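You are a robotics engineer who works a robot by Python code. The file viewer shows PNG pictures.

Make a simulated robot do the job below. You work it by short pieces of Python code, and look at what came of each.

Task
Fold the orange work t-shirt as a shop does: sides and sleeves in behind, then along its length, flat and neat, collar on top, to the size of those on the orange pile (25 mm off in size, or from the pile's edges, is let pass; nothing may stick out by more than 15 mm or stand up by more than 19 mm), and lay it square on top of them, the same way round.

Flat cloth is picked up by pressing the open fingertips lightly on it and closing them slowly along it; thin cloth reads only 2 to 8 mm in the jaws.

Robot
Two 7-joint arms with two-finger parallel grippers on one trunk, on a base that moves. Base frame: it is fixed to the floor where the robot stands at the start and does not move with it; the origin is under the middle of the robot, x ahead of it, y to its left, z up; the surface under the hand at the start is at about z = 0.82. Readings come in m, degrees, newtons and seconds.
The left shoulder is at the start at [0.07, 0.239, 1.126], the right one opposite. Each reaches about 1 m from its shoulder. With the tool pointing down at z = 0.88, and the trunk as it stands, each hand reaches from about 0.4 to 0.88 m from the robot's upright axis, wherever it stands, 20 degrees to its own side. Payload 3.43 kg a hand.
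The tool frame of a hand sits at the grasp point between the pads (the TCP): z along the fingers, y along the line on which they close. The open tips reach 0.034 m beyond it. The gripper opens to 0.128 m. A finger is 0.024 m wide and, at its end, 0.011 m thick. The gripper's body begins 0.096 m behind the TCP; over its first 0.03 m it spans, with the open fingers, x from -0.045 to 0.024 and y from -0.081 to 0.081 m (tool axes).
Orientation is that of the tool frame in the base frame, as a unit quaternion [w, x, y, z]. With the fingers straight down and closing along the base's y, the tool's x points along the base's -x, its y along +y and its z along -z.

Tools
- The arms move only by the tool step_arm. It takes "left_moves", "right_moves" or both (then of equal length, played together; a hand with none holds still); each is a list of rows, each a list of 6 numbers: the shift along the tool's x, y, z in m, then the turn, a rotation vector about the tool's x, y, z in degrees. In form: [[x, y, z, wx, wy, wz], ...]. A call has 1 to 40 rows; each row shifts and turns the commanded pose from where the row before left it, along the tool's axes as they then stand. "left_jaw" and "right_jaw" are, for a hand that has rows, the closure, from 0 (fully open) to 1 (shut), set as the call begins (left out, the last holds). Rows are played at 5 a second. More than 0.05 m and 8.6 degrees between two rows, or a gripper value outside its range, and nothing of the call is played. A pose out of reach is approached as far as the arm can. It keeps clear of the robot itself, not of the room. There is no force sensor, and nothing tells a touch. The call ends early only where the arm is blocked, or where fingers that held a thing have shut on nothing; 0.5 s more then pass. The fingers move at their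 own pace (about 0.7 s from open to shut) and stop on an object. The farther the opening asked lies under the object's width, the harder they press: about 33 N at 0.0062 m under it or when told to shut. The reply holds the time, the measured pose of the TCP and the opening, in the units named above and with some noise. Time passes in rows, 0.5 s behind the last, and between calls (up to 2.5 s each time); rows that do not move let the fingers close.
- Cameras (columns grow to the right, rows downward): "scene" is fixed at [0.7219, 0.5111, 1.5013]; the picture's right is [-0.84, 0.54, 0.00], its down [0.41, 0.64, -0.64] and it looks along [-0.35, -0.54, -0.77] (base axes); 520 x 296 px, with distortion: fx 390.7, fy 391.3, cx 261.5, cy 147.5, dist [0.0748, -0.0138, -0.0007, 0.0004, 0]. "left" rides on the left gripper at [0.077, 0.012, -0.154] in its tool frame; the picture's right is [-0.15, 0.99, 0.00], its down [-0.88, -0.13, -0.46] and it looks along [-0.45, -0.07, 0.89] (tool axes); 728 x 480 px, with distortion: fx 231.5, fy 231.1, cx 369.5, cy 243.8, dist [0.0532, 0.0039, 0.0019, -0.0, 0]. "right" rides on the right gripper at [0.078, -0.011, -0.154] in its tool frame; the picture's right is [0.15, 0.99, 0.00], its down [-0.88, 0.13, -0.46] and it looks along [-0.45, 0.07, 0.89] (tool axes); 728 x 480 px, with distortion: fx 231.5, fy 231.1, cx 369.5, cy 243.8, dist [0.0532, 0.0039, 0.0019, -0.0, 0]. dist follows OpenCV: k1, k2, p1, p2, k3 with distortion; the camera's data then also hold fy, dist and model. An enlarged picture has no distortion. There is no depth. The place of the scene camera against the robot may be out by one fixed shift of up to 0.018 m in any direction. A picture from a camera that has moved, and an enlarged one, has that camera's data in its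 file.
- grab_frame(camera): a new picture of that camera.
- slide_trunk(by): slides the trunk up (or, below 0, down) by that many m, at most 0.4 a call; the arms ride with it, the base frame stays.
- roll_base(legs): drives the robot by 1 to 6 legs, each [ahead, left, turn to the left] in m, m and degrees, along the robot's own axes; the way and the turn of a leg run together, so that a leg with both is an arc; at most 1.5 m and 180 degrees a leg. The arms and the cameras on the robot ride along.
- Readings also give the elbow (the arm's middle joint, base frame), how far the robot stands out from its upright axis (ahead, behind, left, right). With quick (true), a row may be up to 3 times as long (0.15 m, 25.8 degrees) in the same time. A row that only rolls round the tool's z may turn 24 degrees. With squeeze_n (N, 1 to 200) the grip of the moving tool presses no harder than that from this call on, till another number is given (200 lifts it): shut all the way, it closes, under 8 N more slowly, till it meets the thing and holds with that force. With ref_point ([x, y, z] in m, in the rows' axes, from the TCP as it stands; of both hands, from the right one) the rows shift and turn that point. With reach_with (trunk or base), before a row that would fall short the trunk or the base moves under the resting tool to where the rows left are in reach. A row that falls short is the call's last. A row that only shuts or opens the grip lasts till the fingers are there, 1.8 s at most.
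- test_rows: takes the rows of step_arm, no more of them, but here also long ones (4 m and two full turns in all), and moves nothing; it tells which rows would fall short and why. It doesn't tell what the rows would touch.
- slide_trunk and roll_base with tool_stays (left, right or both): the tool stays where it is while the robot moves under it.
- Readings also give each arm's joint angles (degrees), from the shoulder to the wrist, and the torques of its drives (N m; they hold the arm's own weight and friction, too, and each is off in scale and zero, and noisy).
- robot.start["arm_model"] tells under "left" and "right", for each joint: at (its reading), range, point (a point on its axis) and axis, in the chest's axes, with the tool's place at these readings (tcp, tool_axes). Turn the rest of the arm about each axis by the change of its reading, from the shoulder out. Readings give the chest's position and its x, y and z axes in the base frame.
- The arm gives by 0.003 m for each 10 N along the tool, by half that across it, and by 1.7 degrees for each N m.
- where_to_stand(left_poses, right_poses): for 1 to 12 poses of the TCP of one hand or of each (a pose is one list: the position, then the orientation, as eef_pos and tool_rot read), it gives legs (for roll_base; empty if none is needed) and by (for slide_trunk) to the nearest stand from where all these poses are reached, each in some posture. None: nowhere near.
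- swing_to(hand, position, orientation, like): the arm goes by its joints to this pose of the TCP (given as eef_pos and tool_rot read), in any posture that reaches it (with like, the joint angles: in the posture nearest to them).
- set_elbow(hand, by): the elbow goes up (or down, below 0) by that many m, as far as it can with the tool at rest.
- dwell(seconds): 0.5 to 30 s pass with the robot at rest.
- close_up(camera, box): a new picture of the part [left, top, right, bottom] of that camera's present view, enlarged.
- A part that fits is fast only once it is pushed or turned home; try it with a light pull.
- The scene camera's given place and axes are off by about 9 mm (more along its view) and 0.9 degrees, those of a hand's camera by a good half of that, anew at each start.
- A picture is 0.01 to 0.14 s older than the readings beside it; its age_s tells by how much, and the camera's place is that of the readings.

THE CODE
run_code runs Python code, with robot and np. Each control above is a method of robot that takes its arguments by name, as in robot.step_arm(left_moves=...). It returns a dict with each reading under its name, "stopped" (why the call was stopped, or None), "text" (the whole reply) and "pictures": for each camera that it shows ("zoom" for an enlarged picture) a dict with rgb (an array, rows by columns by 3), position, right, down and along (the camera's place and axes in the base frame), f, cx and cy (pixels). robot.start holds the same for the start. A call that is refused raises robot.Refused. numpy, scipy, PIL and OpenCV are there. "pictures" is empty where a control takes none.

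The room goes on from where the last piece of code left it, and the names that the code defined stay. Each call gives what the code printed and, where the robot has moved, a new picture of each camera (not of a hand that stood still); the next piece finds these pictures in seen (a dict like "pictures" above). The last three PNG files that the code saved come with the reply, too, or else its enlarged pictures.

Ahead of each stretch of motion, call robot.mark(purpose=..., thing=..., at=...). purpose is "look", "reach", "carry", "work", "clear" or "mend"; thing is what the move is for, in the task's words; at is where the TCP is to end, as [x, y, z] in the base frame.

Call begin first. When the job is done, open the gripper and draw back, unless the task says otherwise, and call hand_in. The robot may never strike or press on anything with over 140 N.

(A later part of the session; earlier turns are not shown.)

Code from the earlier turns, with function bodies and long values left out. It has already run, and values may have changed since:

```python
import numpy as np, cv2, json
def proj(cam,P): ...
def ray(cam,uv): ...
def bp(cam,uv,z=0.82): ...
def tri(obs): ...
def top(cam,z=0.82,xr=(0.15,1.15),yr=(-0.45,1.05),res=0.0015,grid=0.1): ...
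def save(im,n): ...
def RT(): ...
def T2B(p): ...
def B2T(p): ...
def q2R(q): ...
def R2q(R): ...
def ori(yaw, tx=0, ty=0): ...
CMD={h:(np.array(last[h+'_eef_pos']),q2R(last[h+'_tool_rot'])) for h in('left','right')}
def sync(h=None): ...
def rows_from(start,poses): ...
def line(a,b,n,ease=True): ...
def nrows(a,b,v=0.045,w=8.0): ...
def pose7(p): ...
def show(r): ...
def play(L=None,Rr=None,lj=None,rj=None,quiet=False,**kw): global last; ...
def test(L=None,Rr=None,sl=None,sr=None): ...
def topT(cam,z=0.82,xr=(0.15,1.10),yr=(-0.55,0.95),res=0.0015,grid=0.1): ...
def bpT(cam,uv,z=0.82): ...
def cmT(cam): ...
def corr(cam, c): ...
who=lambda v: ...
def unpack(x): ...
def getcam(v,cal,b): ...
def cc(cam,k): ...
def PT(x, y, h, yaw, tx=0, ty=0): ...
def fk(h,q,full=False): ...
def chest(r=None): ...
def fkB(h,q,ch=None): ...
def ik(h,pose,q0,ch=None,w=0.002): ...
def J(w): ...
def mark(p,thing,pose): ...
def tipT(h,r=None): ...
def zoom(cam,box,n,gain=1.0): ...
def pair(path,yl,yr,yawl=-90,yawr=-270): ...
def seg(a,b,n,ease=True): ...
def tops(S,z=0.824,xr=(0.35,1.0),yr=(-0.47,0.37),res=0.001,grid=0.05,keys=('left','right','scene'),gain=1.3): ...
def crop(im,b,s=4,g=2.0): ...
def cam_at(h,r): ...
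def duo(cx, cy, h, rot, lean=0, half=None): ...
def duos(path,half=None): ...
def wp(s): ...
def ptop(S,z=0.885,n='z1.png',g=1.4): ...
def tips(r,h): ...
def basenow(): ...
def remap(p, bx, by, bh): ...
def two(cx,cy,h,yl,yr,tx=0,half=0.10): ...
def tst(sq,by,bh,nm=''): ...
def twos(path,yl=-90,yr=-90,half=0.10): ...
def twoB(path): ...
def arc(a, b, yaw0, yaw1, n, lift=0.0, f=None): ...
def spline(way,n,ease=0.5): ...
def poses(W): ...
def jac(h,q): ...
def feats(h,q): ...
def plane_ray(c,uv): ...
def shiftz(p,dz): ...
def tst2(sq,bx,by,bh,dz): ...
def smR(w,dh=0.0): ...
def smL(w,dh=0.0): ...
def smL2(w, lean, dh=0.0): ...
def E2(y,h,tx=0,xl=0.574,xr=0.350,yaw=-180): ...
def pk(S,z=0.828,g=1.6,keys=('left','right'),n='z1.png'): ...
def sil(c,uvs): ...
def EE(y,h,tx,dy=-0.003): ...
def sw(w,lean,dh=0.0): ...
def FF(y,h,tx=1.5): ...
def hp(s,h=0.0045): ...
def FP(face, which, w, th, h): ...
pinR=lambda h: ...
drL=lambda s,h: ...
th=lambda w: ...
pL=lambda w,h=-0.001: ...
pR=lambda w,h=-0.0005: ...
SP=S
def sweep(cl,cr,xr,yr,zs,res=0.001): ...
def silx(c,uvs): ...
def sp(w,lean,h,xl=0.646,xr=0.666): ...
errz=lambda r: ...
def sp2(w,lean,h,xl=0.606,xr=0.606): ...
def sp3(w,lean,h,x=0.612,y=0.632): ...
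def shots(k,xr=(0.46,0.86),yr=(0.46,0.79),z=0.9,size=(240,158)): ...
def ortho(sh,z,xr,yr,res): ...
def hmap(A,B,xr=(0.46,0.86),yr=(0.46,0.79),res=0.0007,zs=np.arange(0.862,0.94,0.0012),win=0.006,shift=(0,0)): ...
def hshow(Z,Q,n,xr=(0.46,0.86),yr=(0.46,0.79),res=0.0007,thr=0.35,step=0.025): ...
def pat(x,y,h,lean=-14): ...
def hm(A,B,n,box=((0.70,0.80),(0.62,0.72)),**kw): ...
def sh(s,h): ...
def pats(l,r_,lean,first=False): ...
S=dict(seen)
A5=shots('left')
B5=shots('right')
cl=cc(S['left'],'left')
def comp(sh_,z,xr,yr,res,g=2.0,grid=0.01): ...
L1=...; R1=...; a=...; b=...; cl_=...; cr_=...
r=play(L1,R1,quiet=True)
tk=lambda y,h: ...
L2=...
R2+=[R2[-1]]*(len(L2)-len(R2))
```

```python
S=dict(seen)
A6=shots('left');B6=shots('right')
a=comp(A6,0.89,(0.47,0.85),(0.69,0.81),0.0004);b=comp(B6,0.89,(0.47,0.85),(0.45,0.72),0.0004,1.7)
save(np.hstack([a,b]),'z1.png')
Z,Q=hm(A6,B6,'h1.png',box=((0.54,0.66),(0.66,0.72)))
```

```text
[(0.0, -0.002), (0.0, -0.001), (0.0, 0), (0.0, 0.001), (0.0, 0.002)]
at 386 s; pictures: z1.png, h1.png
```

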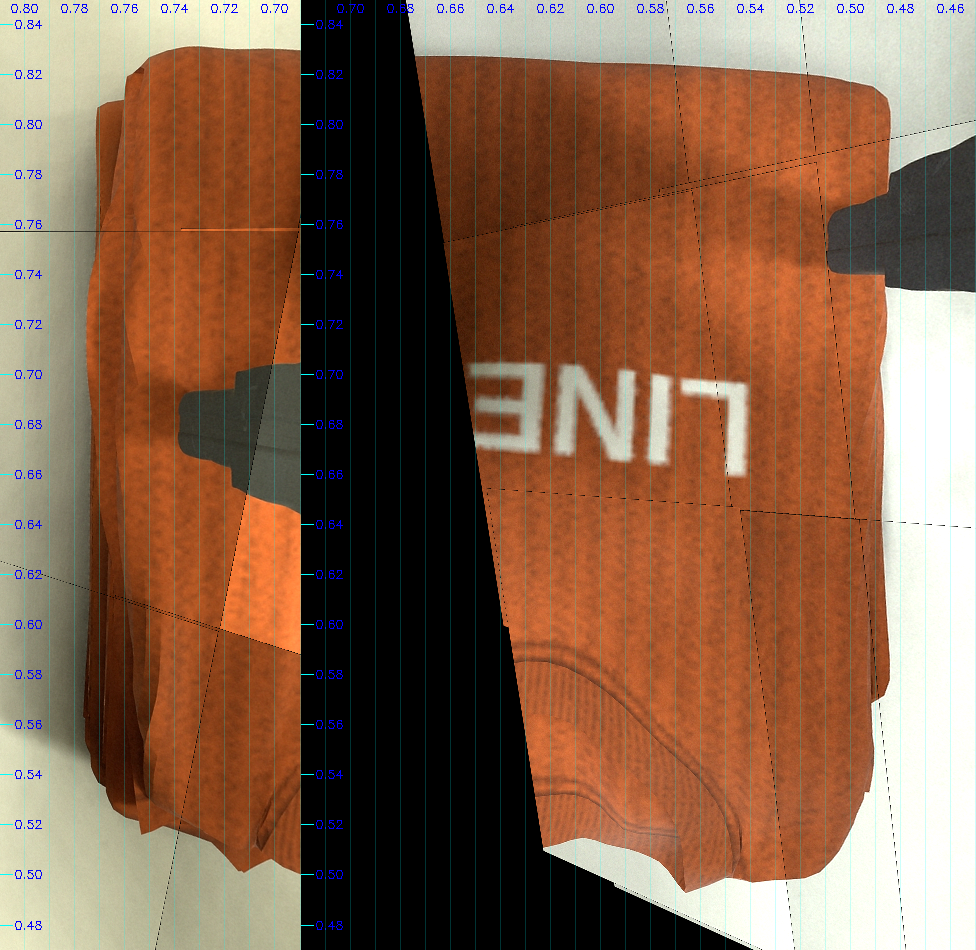

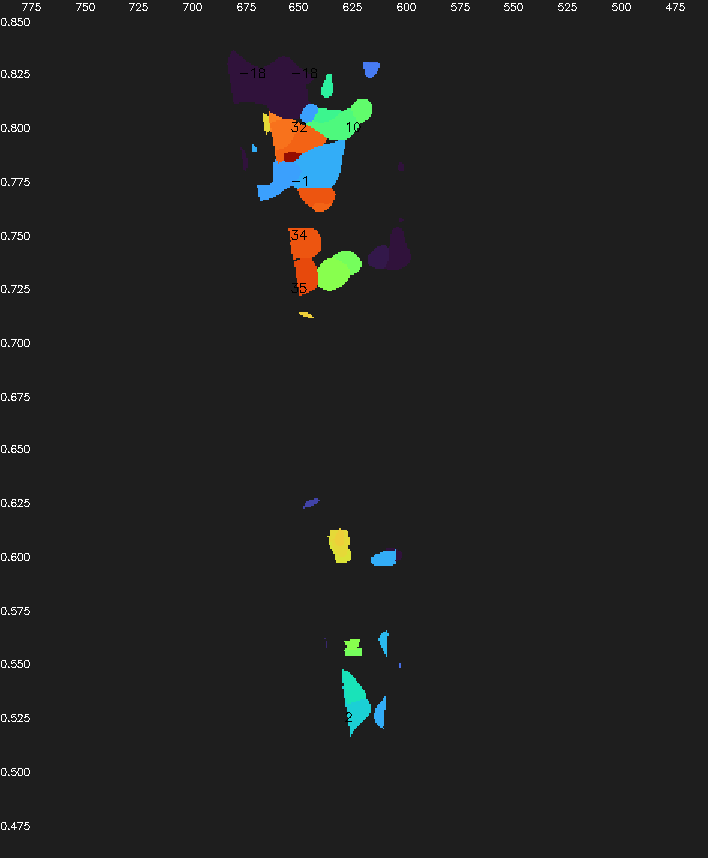

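```python
c1=cc(SP['left'],'left');c2=cc(S['left'],'left');print(np.round(c1['position'],3),np.round(c2['position'],3))
p,e=tri([(c1,[(247,84)]),(c2,[(36,80)])]);print('cart top corner',np.round(p,3),e)
print('cart front edge',np.round(bp(c1,[(247,84),(400,50),(595,10)],p[2]),3))
for z_ in(p[2]+0.03,p[2]+0.08,p[2]+0.12): print(round(z_,2),'bin rim',np.round(bp(c1,[(284,35),(410,10)],z_),3)[:,:2].tolist())
print('what the left camera sees above its own height:',np.round(ray(c2,[(360,0)])[0],2))
```

```text
[0.596 0.788 1.342] [0.674 0.808 1.1  ]
cart top corner [0.419 0.874 0.819] [np.float64(0.0004352119794525969), np.float64(0.00043521197945238456)]
cart front edge [[0.419 0.874 0.819]
 [0.696 0.884 0.819]
 [1.016 0.877 0.819]]
0.85 bin rim [[0.51, 0.92], [0.709, 0.921]]
0.9 bin rim [[0.519, 0.907], [0.698, 0.908]]
0.94 bin rim [[0.526, 0.896], [0.689, 0.897]]
what the left camera sees above its own height: [ 0.13  0.43 -1.34]
at 386 s; pictures: none, as the robot has not moved
```

```python
L2=line(CMD['left'],tk(0.793,0.098),3)+[tk(0.794,0.078),tk(0.793,0.0625),tk(0.786,0.062),tk(0.779,0.062),tk(0.774,0.062),tk(0.774,0.062),tk(0.782,0.066),tk(0.788,0.09),tk(0.778,0.13),PT(0.705,0.755,0.168,-90.7),PT(0.695,0.735,0.20,-90.7),PT(0.69,0.725,0.22,-90.7)]
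R2=line(CMD['right'],PT(0.58,0.545,0.21,-90.7),10);R2+=[R2[-1]]*(len(L2)-len(R2))
test(L2,R2)
mark('work','orange work t-shirt',tk(0.774,0.062))
r=play(L2,R2)
```

```text
every row is in reach
left T [0.6893 0.7267 1.075 ] err [-0.0007  0.0017  0.001 ] ang 0.34 w 0.0 q [105.7, 26.8, -111.3, 78.0, 106.4, -79.2, -49.6] tau [24.56, -2.21, 9.79, -2.72, 0.23, -0.13, 0.08] elb [-0.005, 1.006, 1.366]
right T [0.5802 0.5459 1.0643] err [0.0002 0.0009 0.0003] ang 0.12 w 0.0 q [91.4, 14.1, -86.9, 95.1, -88.5, 93.2, -2.0] tau [27.51, 0.59, 7.67, -0.48, 0.05, -0.04, 0.42] elb [0.393, 0.408, 1.283]
t 389.2 stopped None chest [-0.1854, 0.4296, 1.2701] base [-0.1905, 0.4233, 30.5]
at 389 s; pictures: scene, right, left
```

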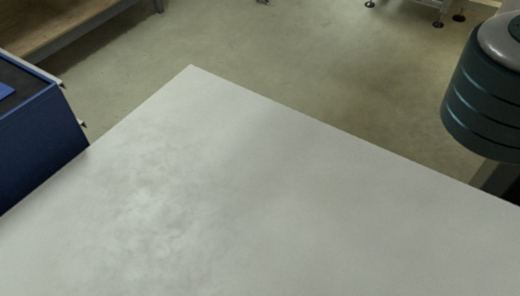

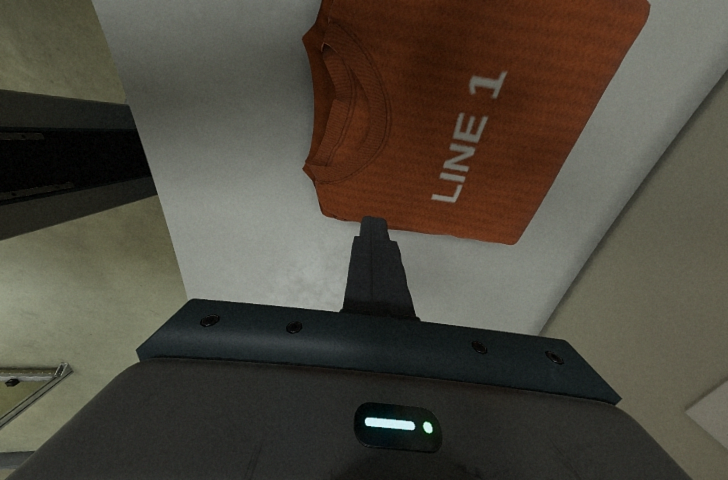

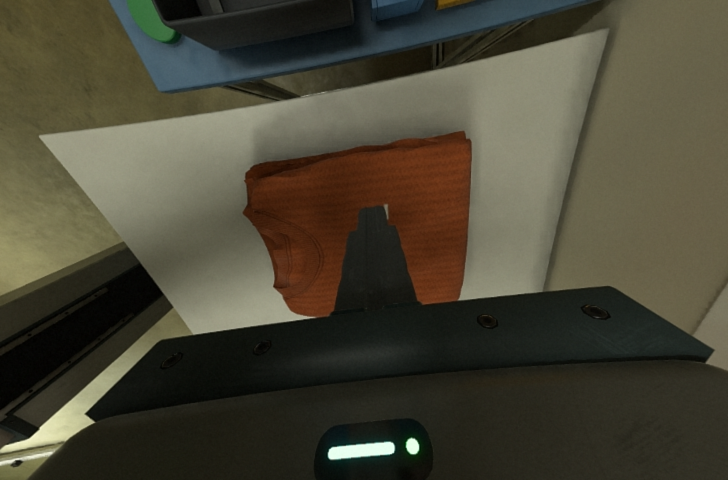

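```python
S=dict(seen)
A6=shots('left');B6=shots('right')
a=comp(A6,0.893,(0.46,0.85),(0.62,0.81),0.0004);b=comp(B6,0.893,(0.46,0.85),(0.46,0.74),0.0004,1.7)
save(np.hstack([a,b]),'z1.png')
Z,Q=hm(A6,B6,'h1.png',box=((0.52,0.64),(0.62,0.72)))
```

```text
[(0.603, -0.002), (0.661, -0.001), (0.549, 0), (0.414, 0.001), (0.391, 0.002)]
at 389 s; pictures: z1.png, h1.png
```

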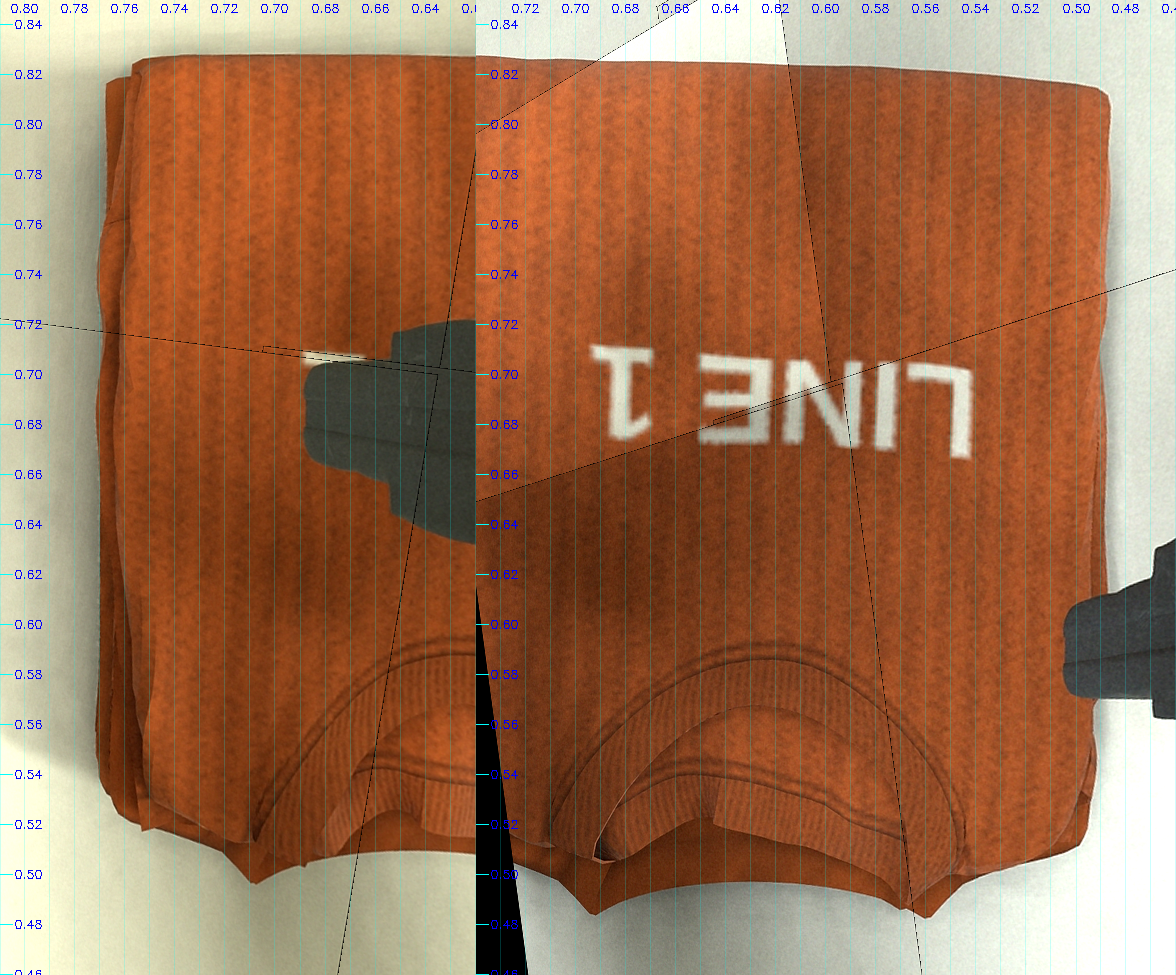

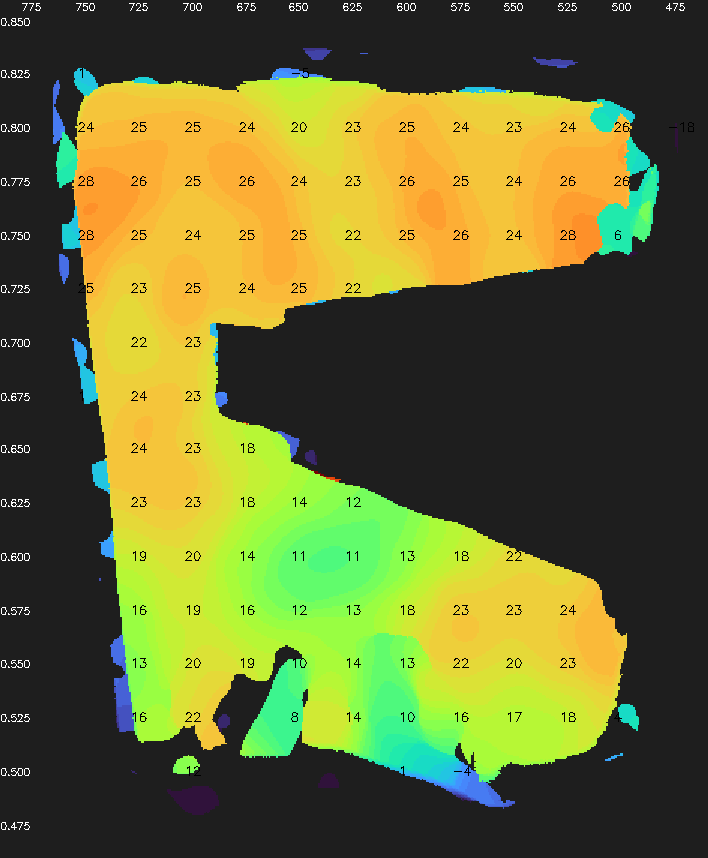

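```python
bk=lambda x,h:PT(x,0.638,h,-90.7)
R2=line(CMD['right'],bk(0.546,0.10),5)+[bk(0.546,0.082),bk(0.546,0.069),bk(0.546,0.0615)]
L2=line(CMD['left'],PT(0.70,0.80,0.21,-90.7,-8,0),4);L2+=[L2[-1]]*4
test(L2,R2)
mark('work','orange work t-shirt',bk(0.514,0.061))
r=play(L2,R2,quiet=True);e0=errz(r);print(e0,r['right_joint torques'])
hr=0.0615+float(np.clip(e0[1]-0.003,-0.002,0.002))
r=play(None,[bk(x,hr) for x in(0.543,0.537,0.529,0.521,0.516,0.514)]);print(errz(r))
```

```text
every row is in reach
[np.float64(0.0009), np.float64(0.0014)] [25.71, -0.72, 6.55, 0.46, -0.09, -0.11, 0.41]
left T [0.6998 0.8059 1.0644] err [-0.0002  0.0012  0.0007] ang 0.2 w 0.0 q [102.3, 34.4, -108.6, 71.4, 110.4, -78.5, -63.6] tau [24.1, -2.6, 9.28, -3.16, 0.34, 0.1, 0.14] elb [-0.048, 1.039, 1.339]
right T [0.5157 0.6396 0.9167] err [0.0017 0.0016 0.0028] ang 0.37 w 0.0 q [79.9, 1.8, -95.2, 91.1, -100.9, 84.6, 7.3] tau [22.5, -2.27, 5.91, 2.07, 0.95, -0.02, 0.45] elb [0.345, 0.486, 1.192]
t 393.8 stopped None chest [-0.1861, 0.4302, 1.2702] base [-0.1905, 0.4233, 30.5]
[np.float64(0.0007), np.float64(0.0028)]
at 394 s; pictures: scene, right, left
```

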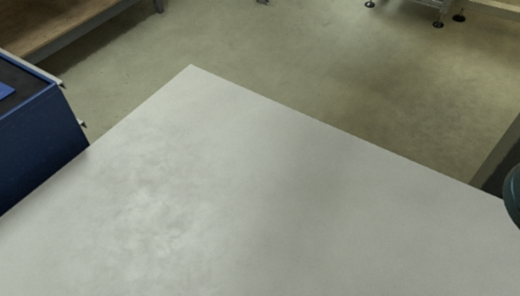

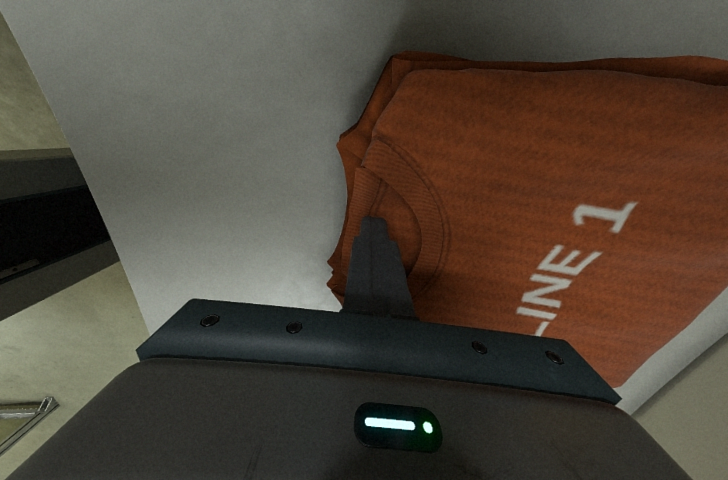

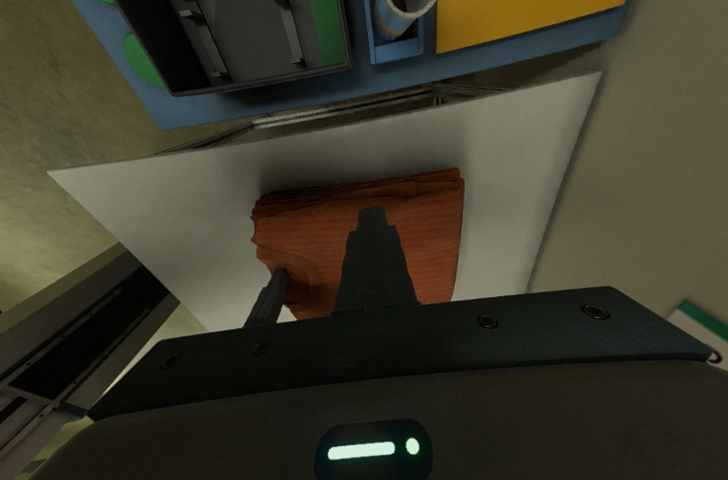

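```python
S={k:robot.grab_frame(camera=k)['pictures'][k] for k in('left','right')}
A7=shots('left');B7=shots('right')
a=comp(A7,0.893,(0.45,0.85),(0.47,0.80),0.0005);b=comp(B7,0.893,(0.45,0.85),(0.58,0.80),0.0005,1.9)
save(np.hstack([a,b]),'z1.png')
z=zoom('right',[300,100,480,250],'z2.png',2.2)
```

```text
at 394 s; pictures: z1.png, z2.png
```

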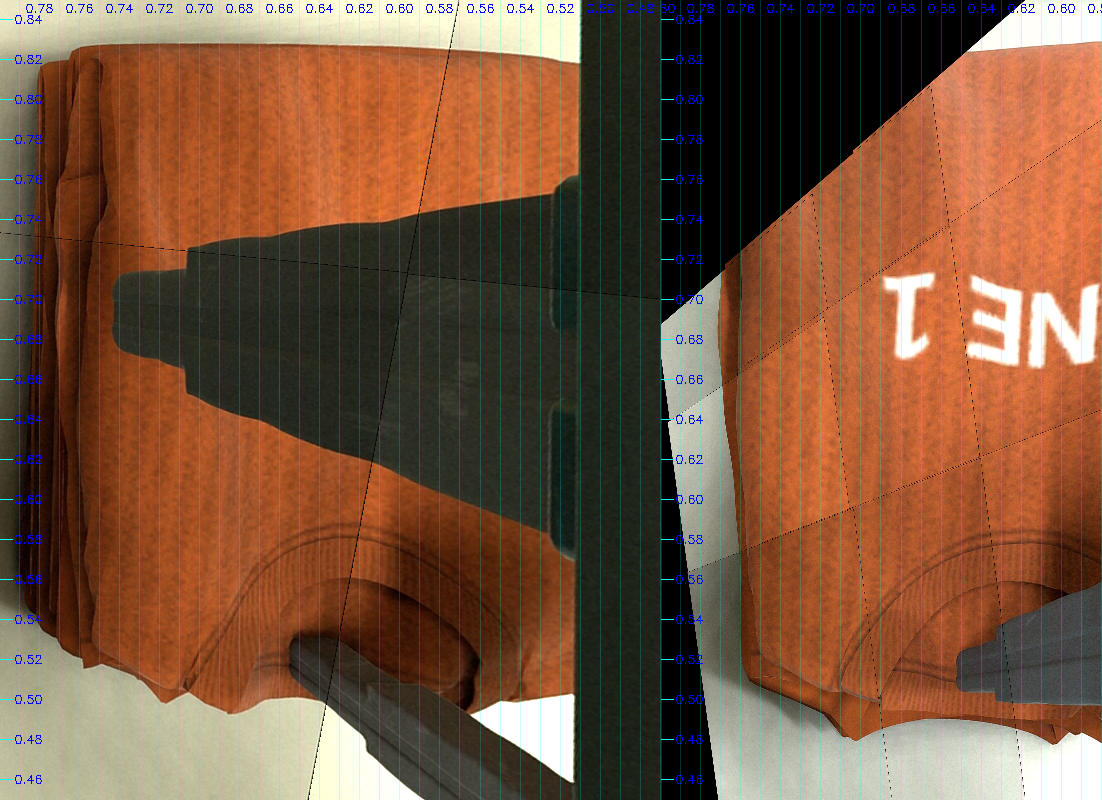

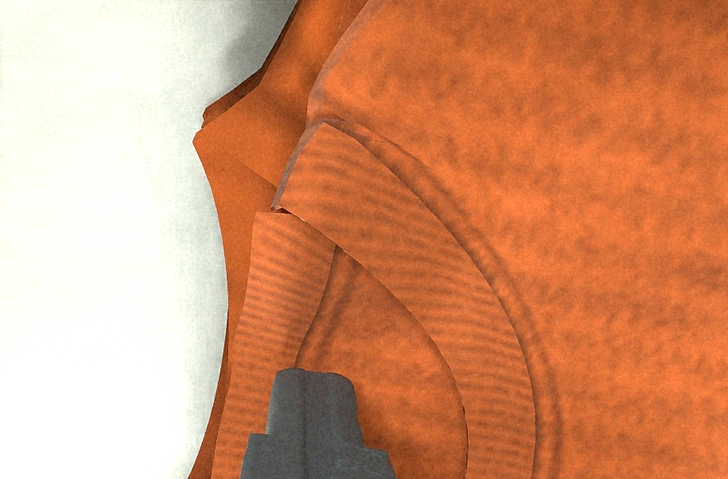

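```python
R2=[bk(0.514,0.075),bk(0.515,0.10)]+line(bk(0.515,0.10),PT(0.56,0.535,0.135,-90.7),5)
L2=[CMD['left']]*2+line(CMD['left'],PT(0.575,0.725,0.135,-90.7),5)
mark('reach','orange work t-shirt',PT(0.52,0.712,0.062,-90.7))
r=play(L2,R2)
```

```text
left T [0.575  0.7261 0.9894] err [0.     0.0011 0.0004] ang 0.43 w 0.0 q [103.2, 36.1, -115.9, 104.5, 95.6, -69.9, -31.7] tau [20.85, -2.88, 10.16, -2.32, 0.32, -0.03, 0.12] elb [-0.061, 1.046, 1.34]
right T [0.5593 0.5365 0.989 ] err [-0.0007  0.0015  0.    ] ang 0.16 w 0.0 q [85.6, 15.7, -90.9, 99.8, -94.7, 88.5, 1.1] tau [27.37, 0.05, 7.46, -0.19, 0.14, 0.08, 0.42] elb [0.396, 0.396, 1.239]
t 396.3 stopped None chest [-0.1859, 0.4296, 1.2708] base [-0.1905, 0.4233, 30.5]
at 396 s; pictures: scene, right, left
```

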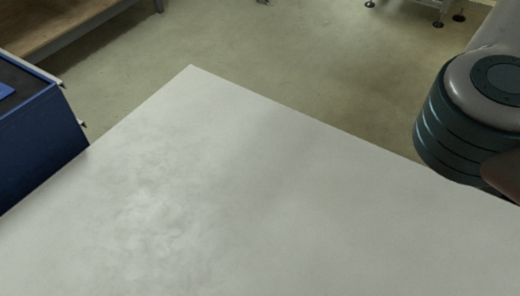

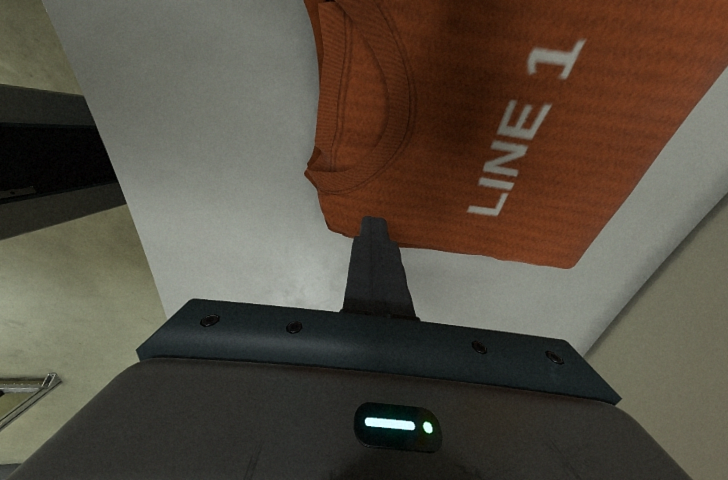

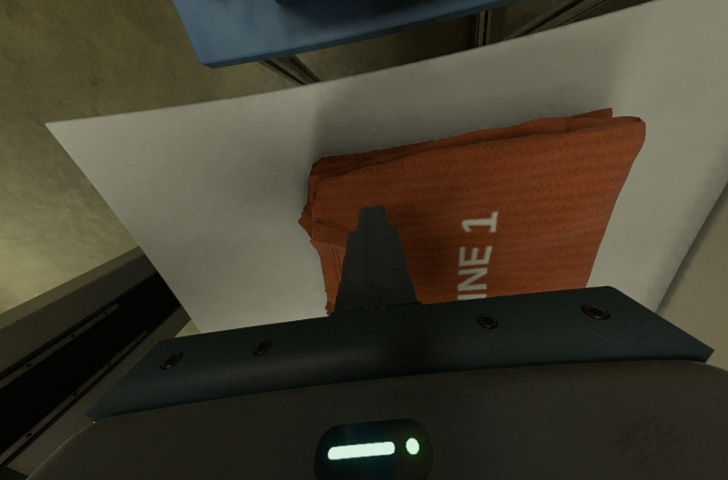

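```python
S=dict(seen)
A8=shots('left',(0.45,0.62),size=(150,99));B8=shots('right',(0.45,0.62),size=(180,119))
a=comp(A8,0.893,(0.45,0.62),(0.62,0.79),0.0003);b=comp(B8,0.893,(0.45,0.62),(0.47,0.73),0.0003,1.9)
save(np.hstack([a,b]),'z1.png')
zl=zoom('left',[270,150,390,270],'z2.png',2.4);zr=zoom('right',[285,130,385,230],'z3.png',2.2)
```

```text
at 396 s; pictures: z1.png, z2.png, z3.png
```

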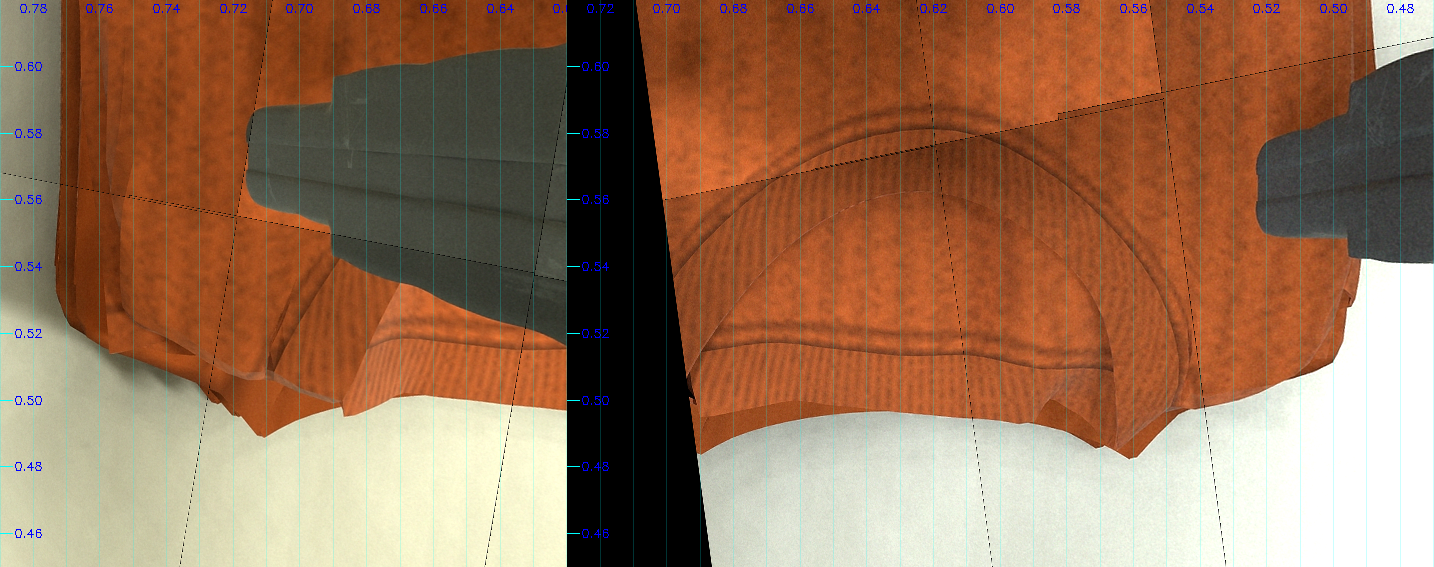

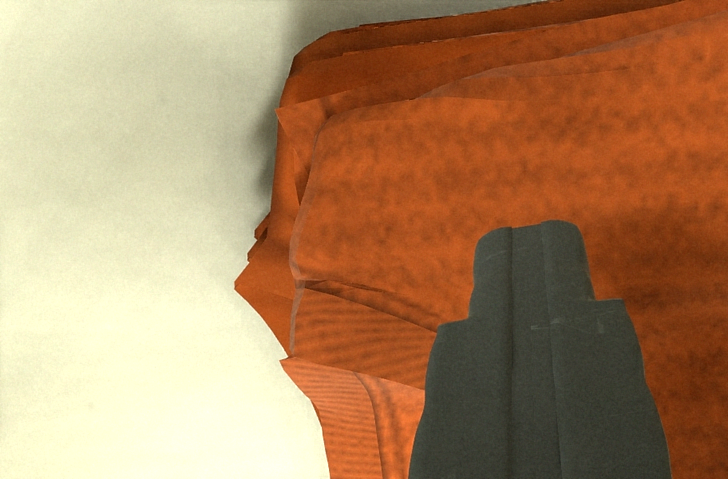

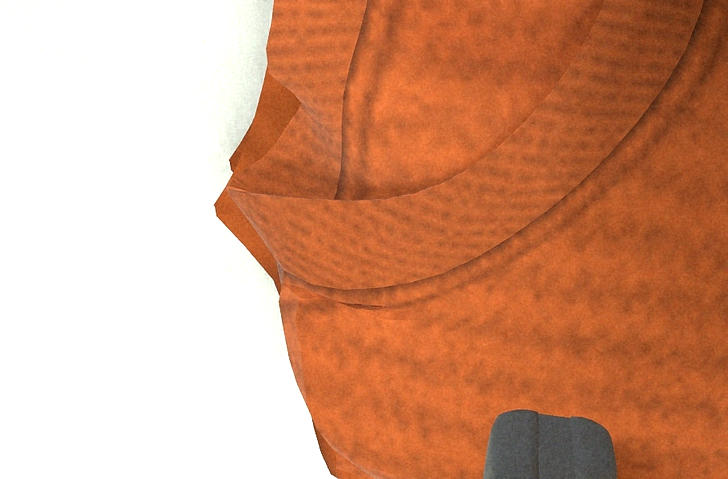

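```python
fo=lambda s,h:(pat(0.799+0.014*s,0.722,h,-12),pat(0.795+0.019*s,0.528,h,-12))
a,b=fo(0,0.11)
L2=line(CMD['left'],a,7);R2=line(CMD['right'],b,7)
sq=[fo(0,0.09),fo(0,0.073),fo(0,0.062),fo(0,0.0615)]+[fo(s,0.0615) for s in(0.15,0.45,0.75,0.95,1,1)]+[fo(1,0.075),fo(1,0.10)]
L2+=[a for a,b in sq];R2+=[b for a,b in sq]
L3=poses(spline([(0.813,0.722,0.1023,-90.7,0,-12),(0.74,0.723,0.135,-90.7,0,-7),(0.585,0.725,0.14,-90.7,0,0)],8))
R3=poses(spline([(0.814,0.528,0.1023,-90.7,0,-12),(0.74,0.53,0.135,-90.7,0,-7),(0.575,0.535,0.14,-90.7,0,0)],8))
test(L2+L3,R2+R3)
mark('work','orange work t-shirt',fo(1,0.0615)[0])
r=play(L2+L3,R2+R3)
```

```text
every row is in reach
left T [0.5846 0.7259 0.9945] err [-0.0004  0.0009  0.0005] ang 0.37 w 0.0 q [103.0, 35.6, -115.0, 102.6, 96.4, -70.9, -33.1] tau [21.24, -2.02, 9.4, -2.97, 0.31, -0.08, 0.11] elb [-0.057, 1.044, 1.34]
right T [0.5746 0.5361 0.9941] err [-0.0004  0.0011  0.0001] ang 0.19 w 0.0 q [85.8, 15.5, -90.1, 97.1, -94.5, 89.1, -1.3] tau [26.98, 0.63, 8.08, -0.01, 0.13, -0.1, 0.37] elb [0.396, 0.397, 1.24]
t 402.4 stopped None chest [-0.1857, 0.4294, 1.2706] base [-0.1905, 0.4233, 30.5]
at 402 s; pictures: scene, right, left
```

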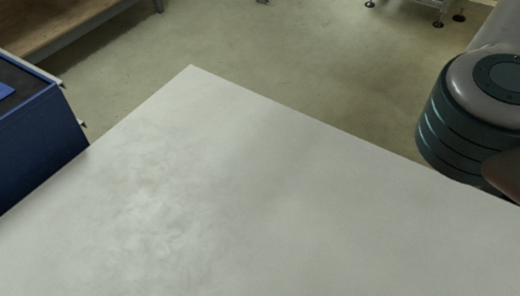

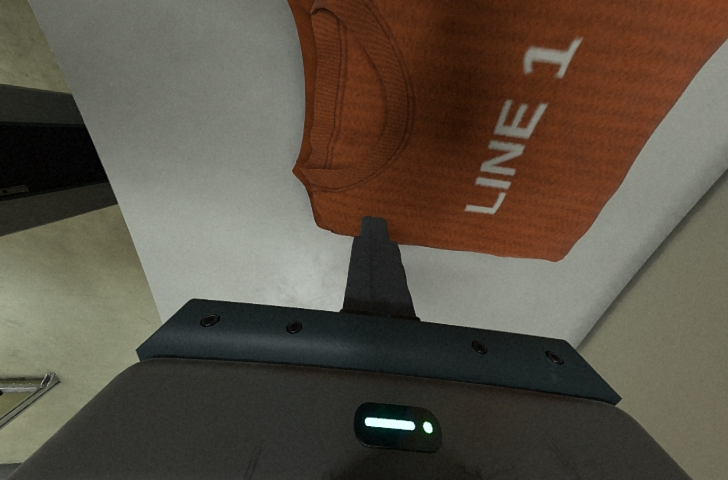

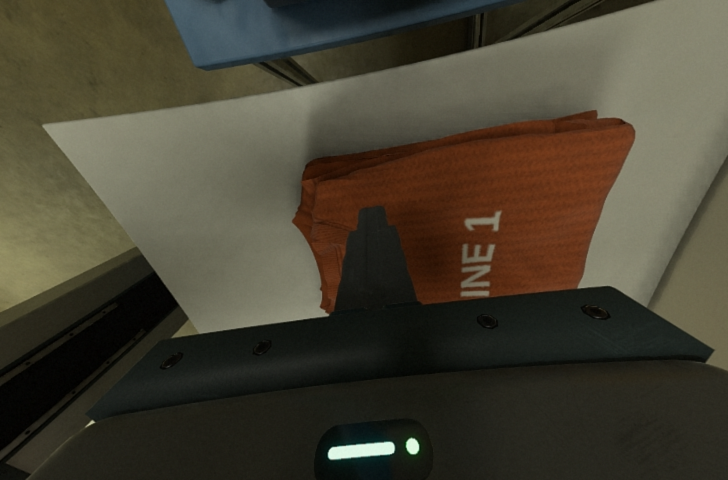

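```python
S=dict(seen)
A8=shots('left',(0.45,0.62),size=(150,99));B8=shots('right',(0.45,0.62),size=(180,119))
a=comp(A8,0.893,(0.45,0.62),(0.62,0.79),0.0003);b=comp(B8,0.893,(0.45,0.62),(0.47,0.73),0.0003,1.9)
save(np.hstack([a,b]),'z1.png')
ptop(S,0.895,'z2.png',1.7)
```

```text
at 402 s; pictures: z1.png, z2.png
```

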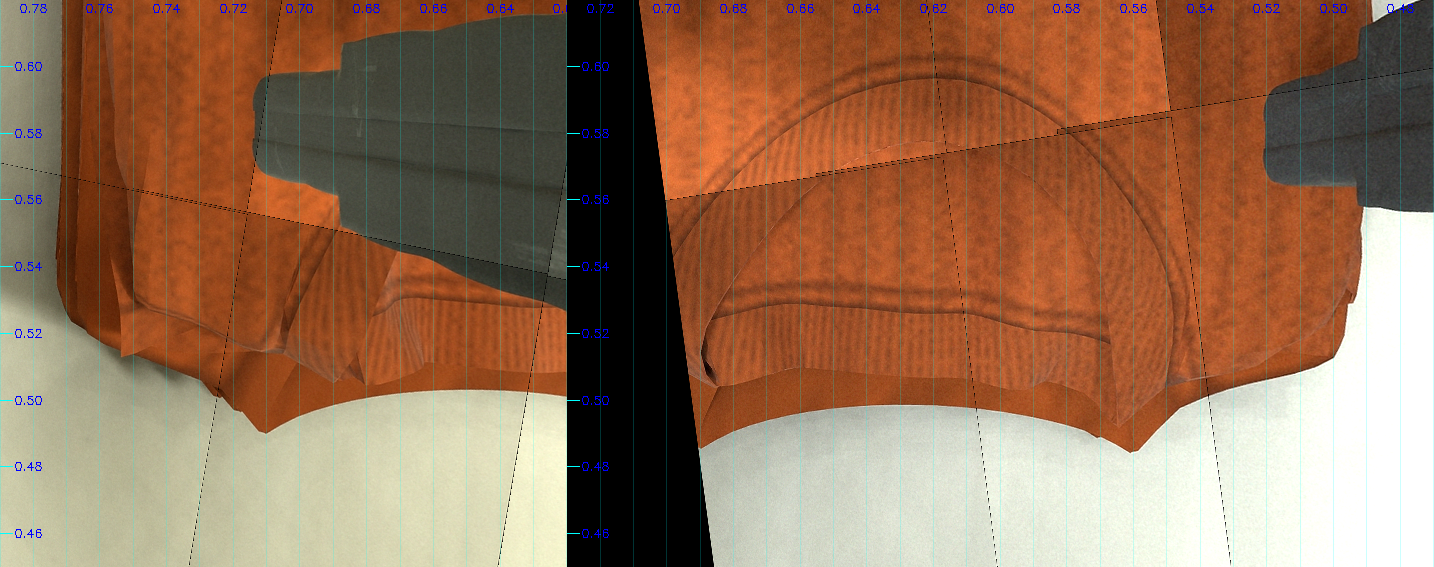

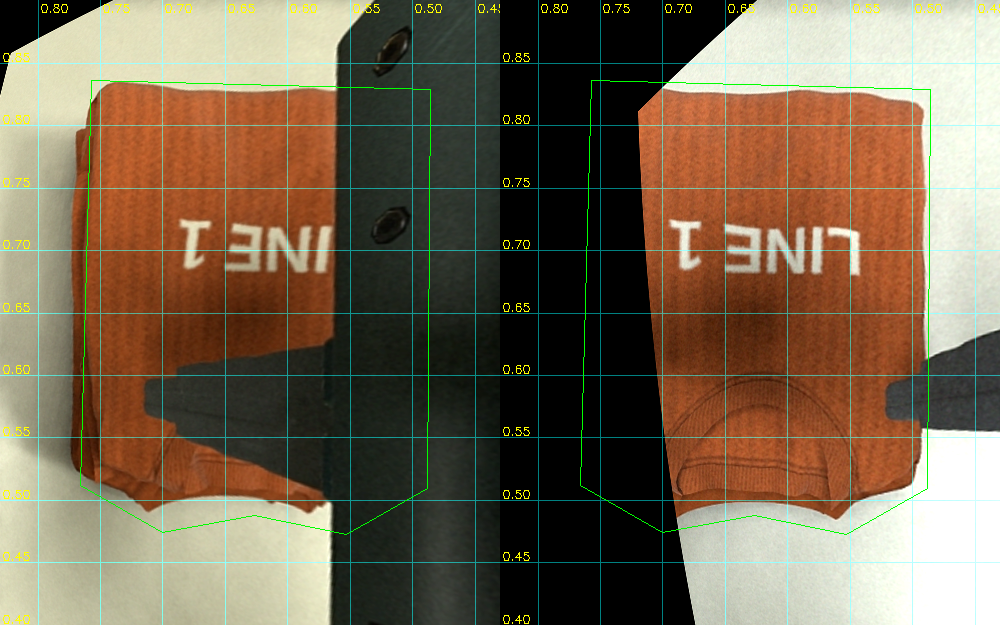

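```python
def ce(s,h): return PT(0.521-0.029*s,0.704+0.009*s,h+0.0006,-90.7,-3,0),PT(0.513-0.024*s,0.549-0.006*s,h+0.0006,-90.7,3,0)
a,b=ce(0,0.096)
L2=line(CMD['left'],a,4);R2=line(CMD['right'],b,4)
sq=[ce(0,0.08),ce(0,0.068),ce(0,0.0605)]
test(L2+[a for a,b in sq]+[ce(1,0.059)[0]],R2+[b for a,b in sq]+[ce(1,0.059)[1]])
mark('work','orange work t-shirt',ce(1,0.059)[0])
r=play(L2+[a for a,b in sq],R2+[b for a,b in sq],quiet=True);print(errz(r))
sq=[ce(s,0.0605-0.002*min(1,2*s)) for s in(0.08,0.25,0.47,0.69,0.87,0.97,1)]
r=play([a for a,b in sq],[b for a,b in sq]);print(errz(r))
```

```text
every row is in reach
[np.float64(0.0055), np.float64(0.0034)]
left T [0.4937 0.715  0.9148] err [0.0017 0.0002 0.0017] ang 0.26 w 0.0 q [96.6, 40.6, -119.0, 117.6, 83.4, -62.8, -19.8] tau [17.51, -0.34, 6.59, -0.67, 0.66, -0.28, 0.18] elb [-0.087, 1.063, 1.295]
right T [0.4906 0.5432 0.9158] err [0.0016 0.002  0.0027] ang 0.36 w 0.0 q [78.2, 16.2, -94.7, 109.7, -104.5, 83.2, 11.5] tau [20.96, -0.07, 5.28, 2.25, 0.98, 0.11, 0.47] elb [0.39, 0.388, 1.182]
t 405.9 stopped None chest [-0.1865, 0.4292, 1.2707] base [-0.1905, 0.4233, 30.5]
[np.float64(0.0017), np.float64(0.0027)]
at 406 s; pictures: scene, right, left
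```

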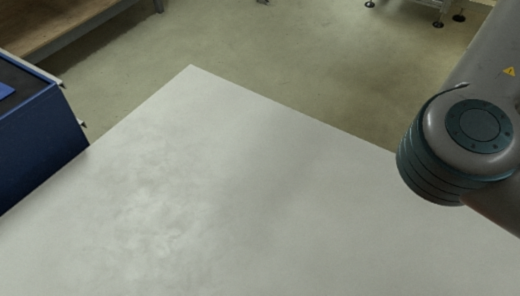

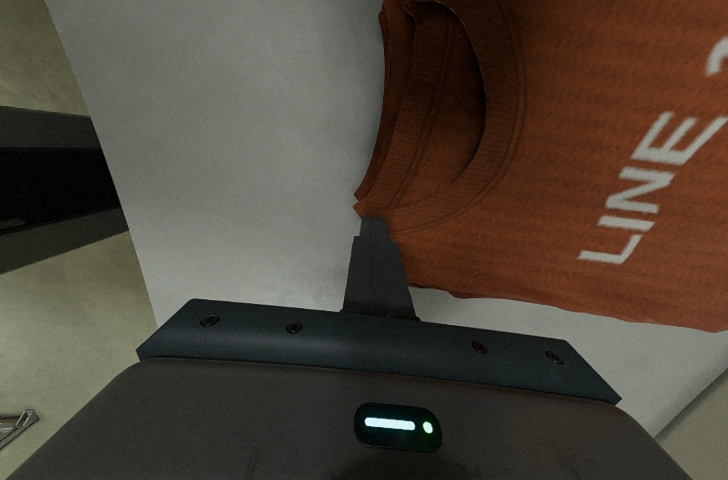

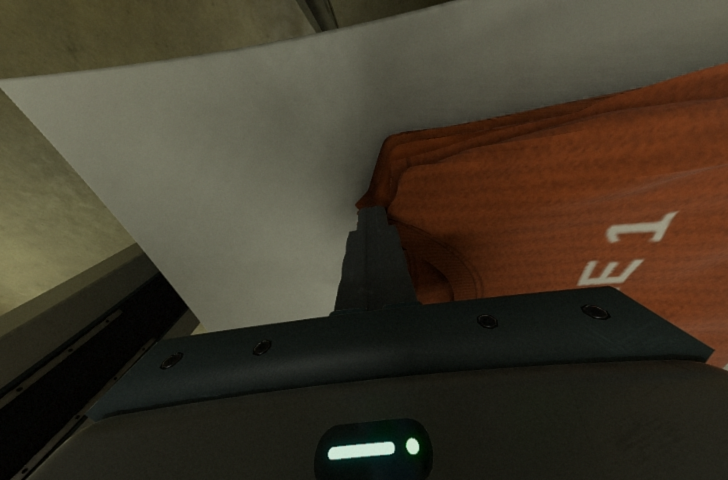

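```python
S=dict(seen)
A8=shots('left',(0.44,0.62),size=(180,119));B8=shots('right',(0.44,0.62),size=(200,132))
a=comp(A8,0.888,(0.44,0.62),(0.62,0.79),0.0003);b=comp(B8,0.888,(0.44,0.62),(0.47,0.73),0.0003,1.9)
save(np.hstack([a,b]),'z1.png')
ptop(S,0.895,'z2.png',1.7)
```

```text
at 406 s; pictures: z1.png, z2.png
```

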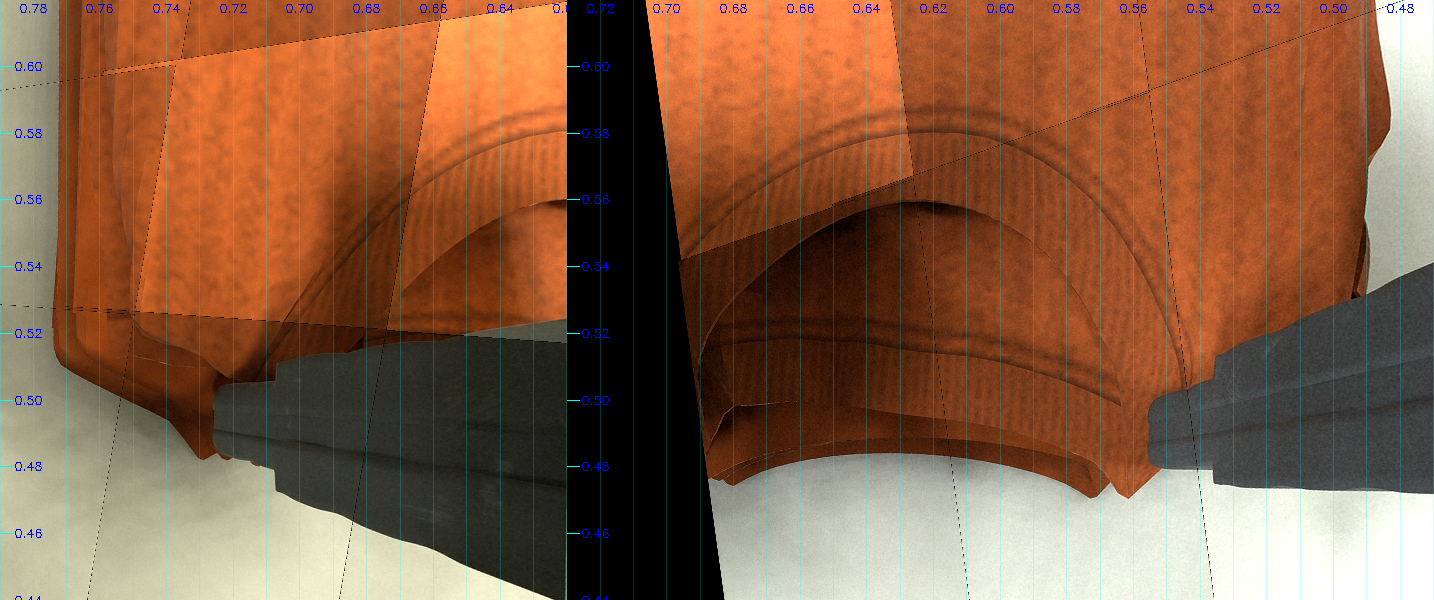

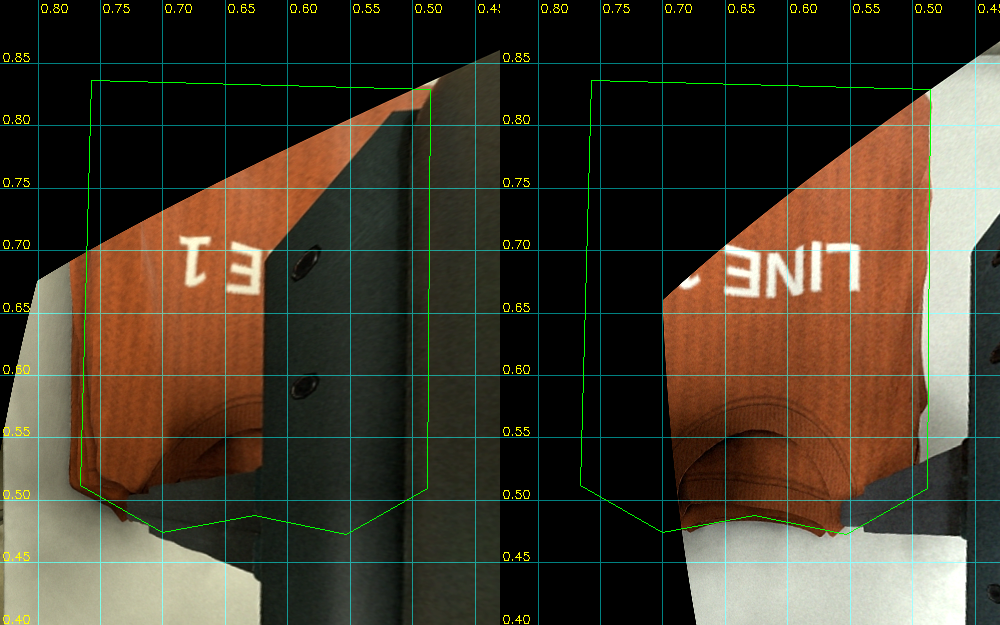

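```python
a,b=ce(1,0.072);c_,d_=ce(1,0.10)
L1=[a,c_]+poses(spline([(0.492,0.713,0.10,-90.7,-3,0),(0.54,0.72,0.18,-90.7,-1,-2),(0.645,0.725,0.25,-90.7,0,-5)],7))
R1=[b,d_]+poses(spline([(0.489,0.543,0.10,-90.7,3,0),(0.535,0.543,0.18,-90.7,1,-2),(0.645,0.545,0.25,-90.7,0,-5)],7))
mark('clear','orange work t-shirt',L1[-1])
r=play(L1,R1,lj=J(0.1),rj=J(0.1)) if False else play(L1,R1)
```

```text
left T [0.6416 0.7258 1.1047] err [-0.0004  0.0008  0.0008] ang 0.26 w 0.0 q [110.6, 33.0, -111.0, 93.5, 102.9, -76.9, -40.3] tau [21.72, -3.56, 9.68, -3.87, 0.13, 0.13, 0.1] elb [-0.051, 1.027, 1.392]
right T [0.6415 0.5461 1.1049] err [-0.0006  0.0011  0.001 ] ang 0.26 w 0.0 q [95.1, 12.7, -86.3, 85.8, -90.2, 94.1, -9.9] tau [28.8, 0.29, 7.34, -0.98, -0.11, -0.14, 0.41] elb [0.388, 0.417, 1.311]
t 408.5 stopped None chest [-0.1859, 0.4296, 1.2705] base [-0.1905, 0.4233, 30.5]
at 409 s; pictures: scene, right, left
```

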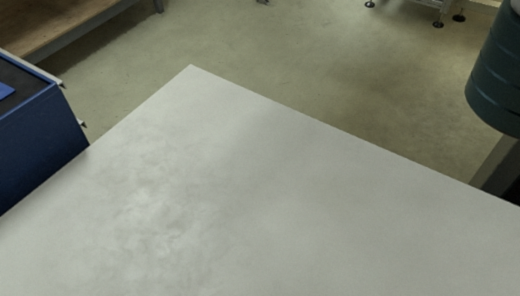

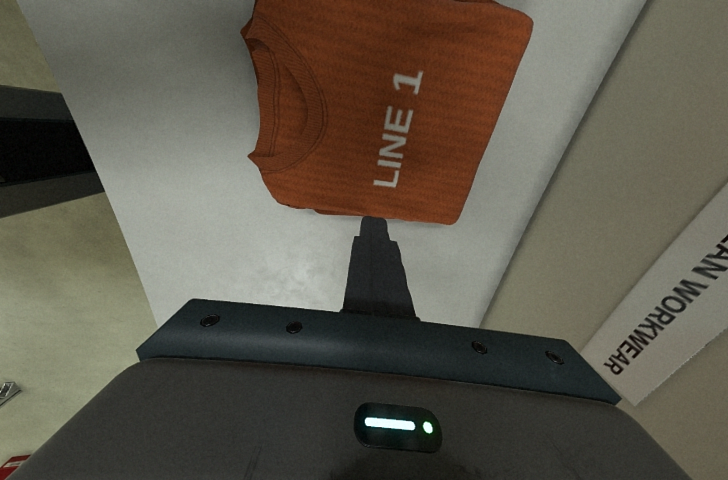

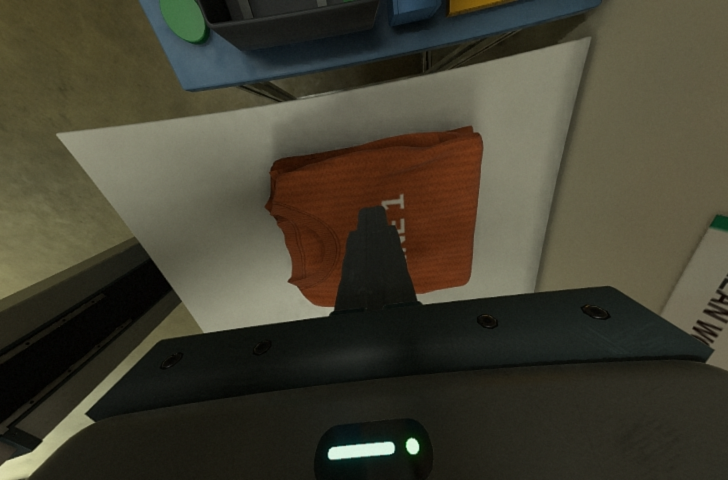

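```python
S=dict(seen)
A9=shots('left');B9=shots('right')
a=comp(A9,0.893,(0.45,0.85),(0.47,0.80),0.0005);b=comp(B9,0.893,(0.45,0.85),(0.46,0.79),0.0005,1.8)
save(np.hstack([a,b]),'z1.png')
Z,Q=hm(A9,B9,'h1.png',box=((0.52,0.62),(0.62,0.74)))
```

```text
[(0.65, -0.002), (0.698, -0.001), (0.482, 0), (0.307, 0.001), (0.278, 0.002)]
at 409 s; pictures: z1.png, h1.png
```

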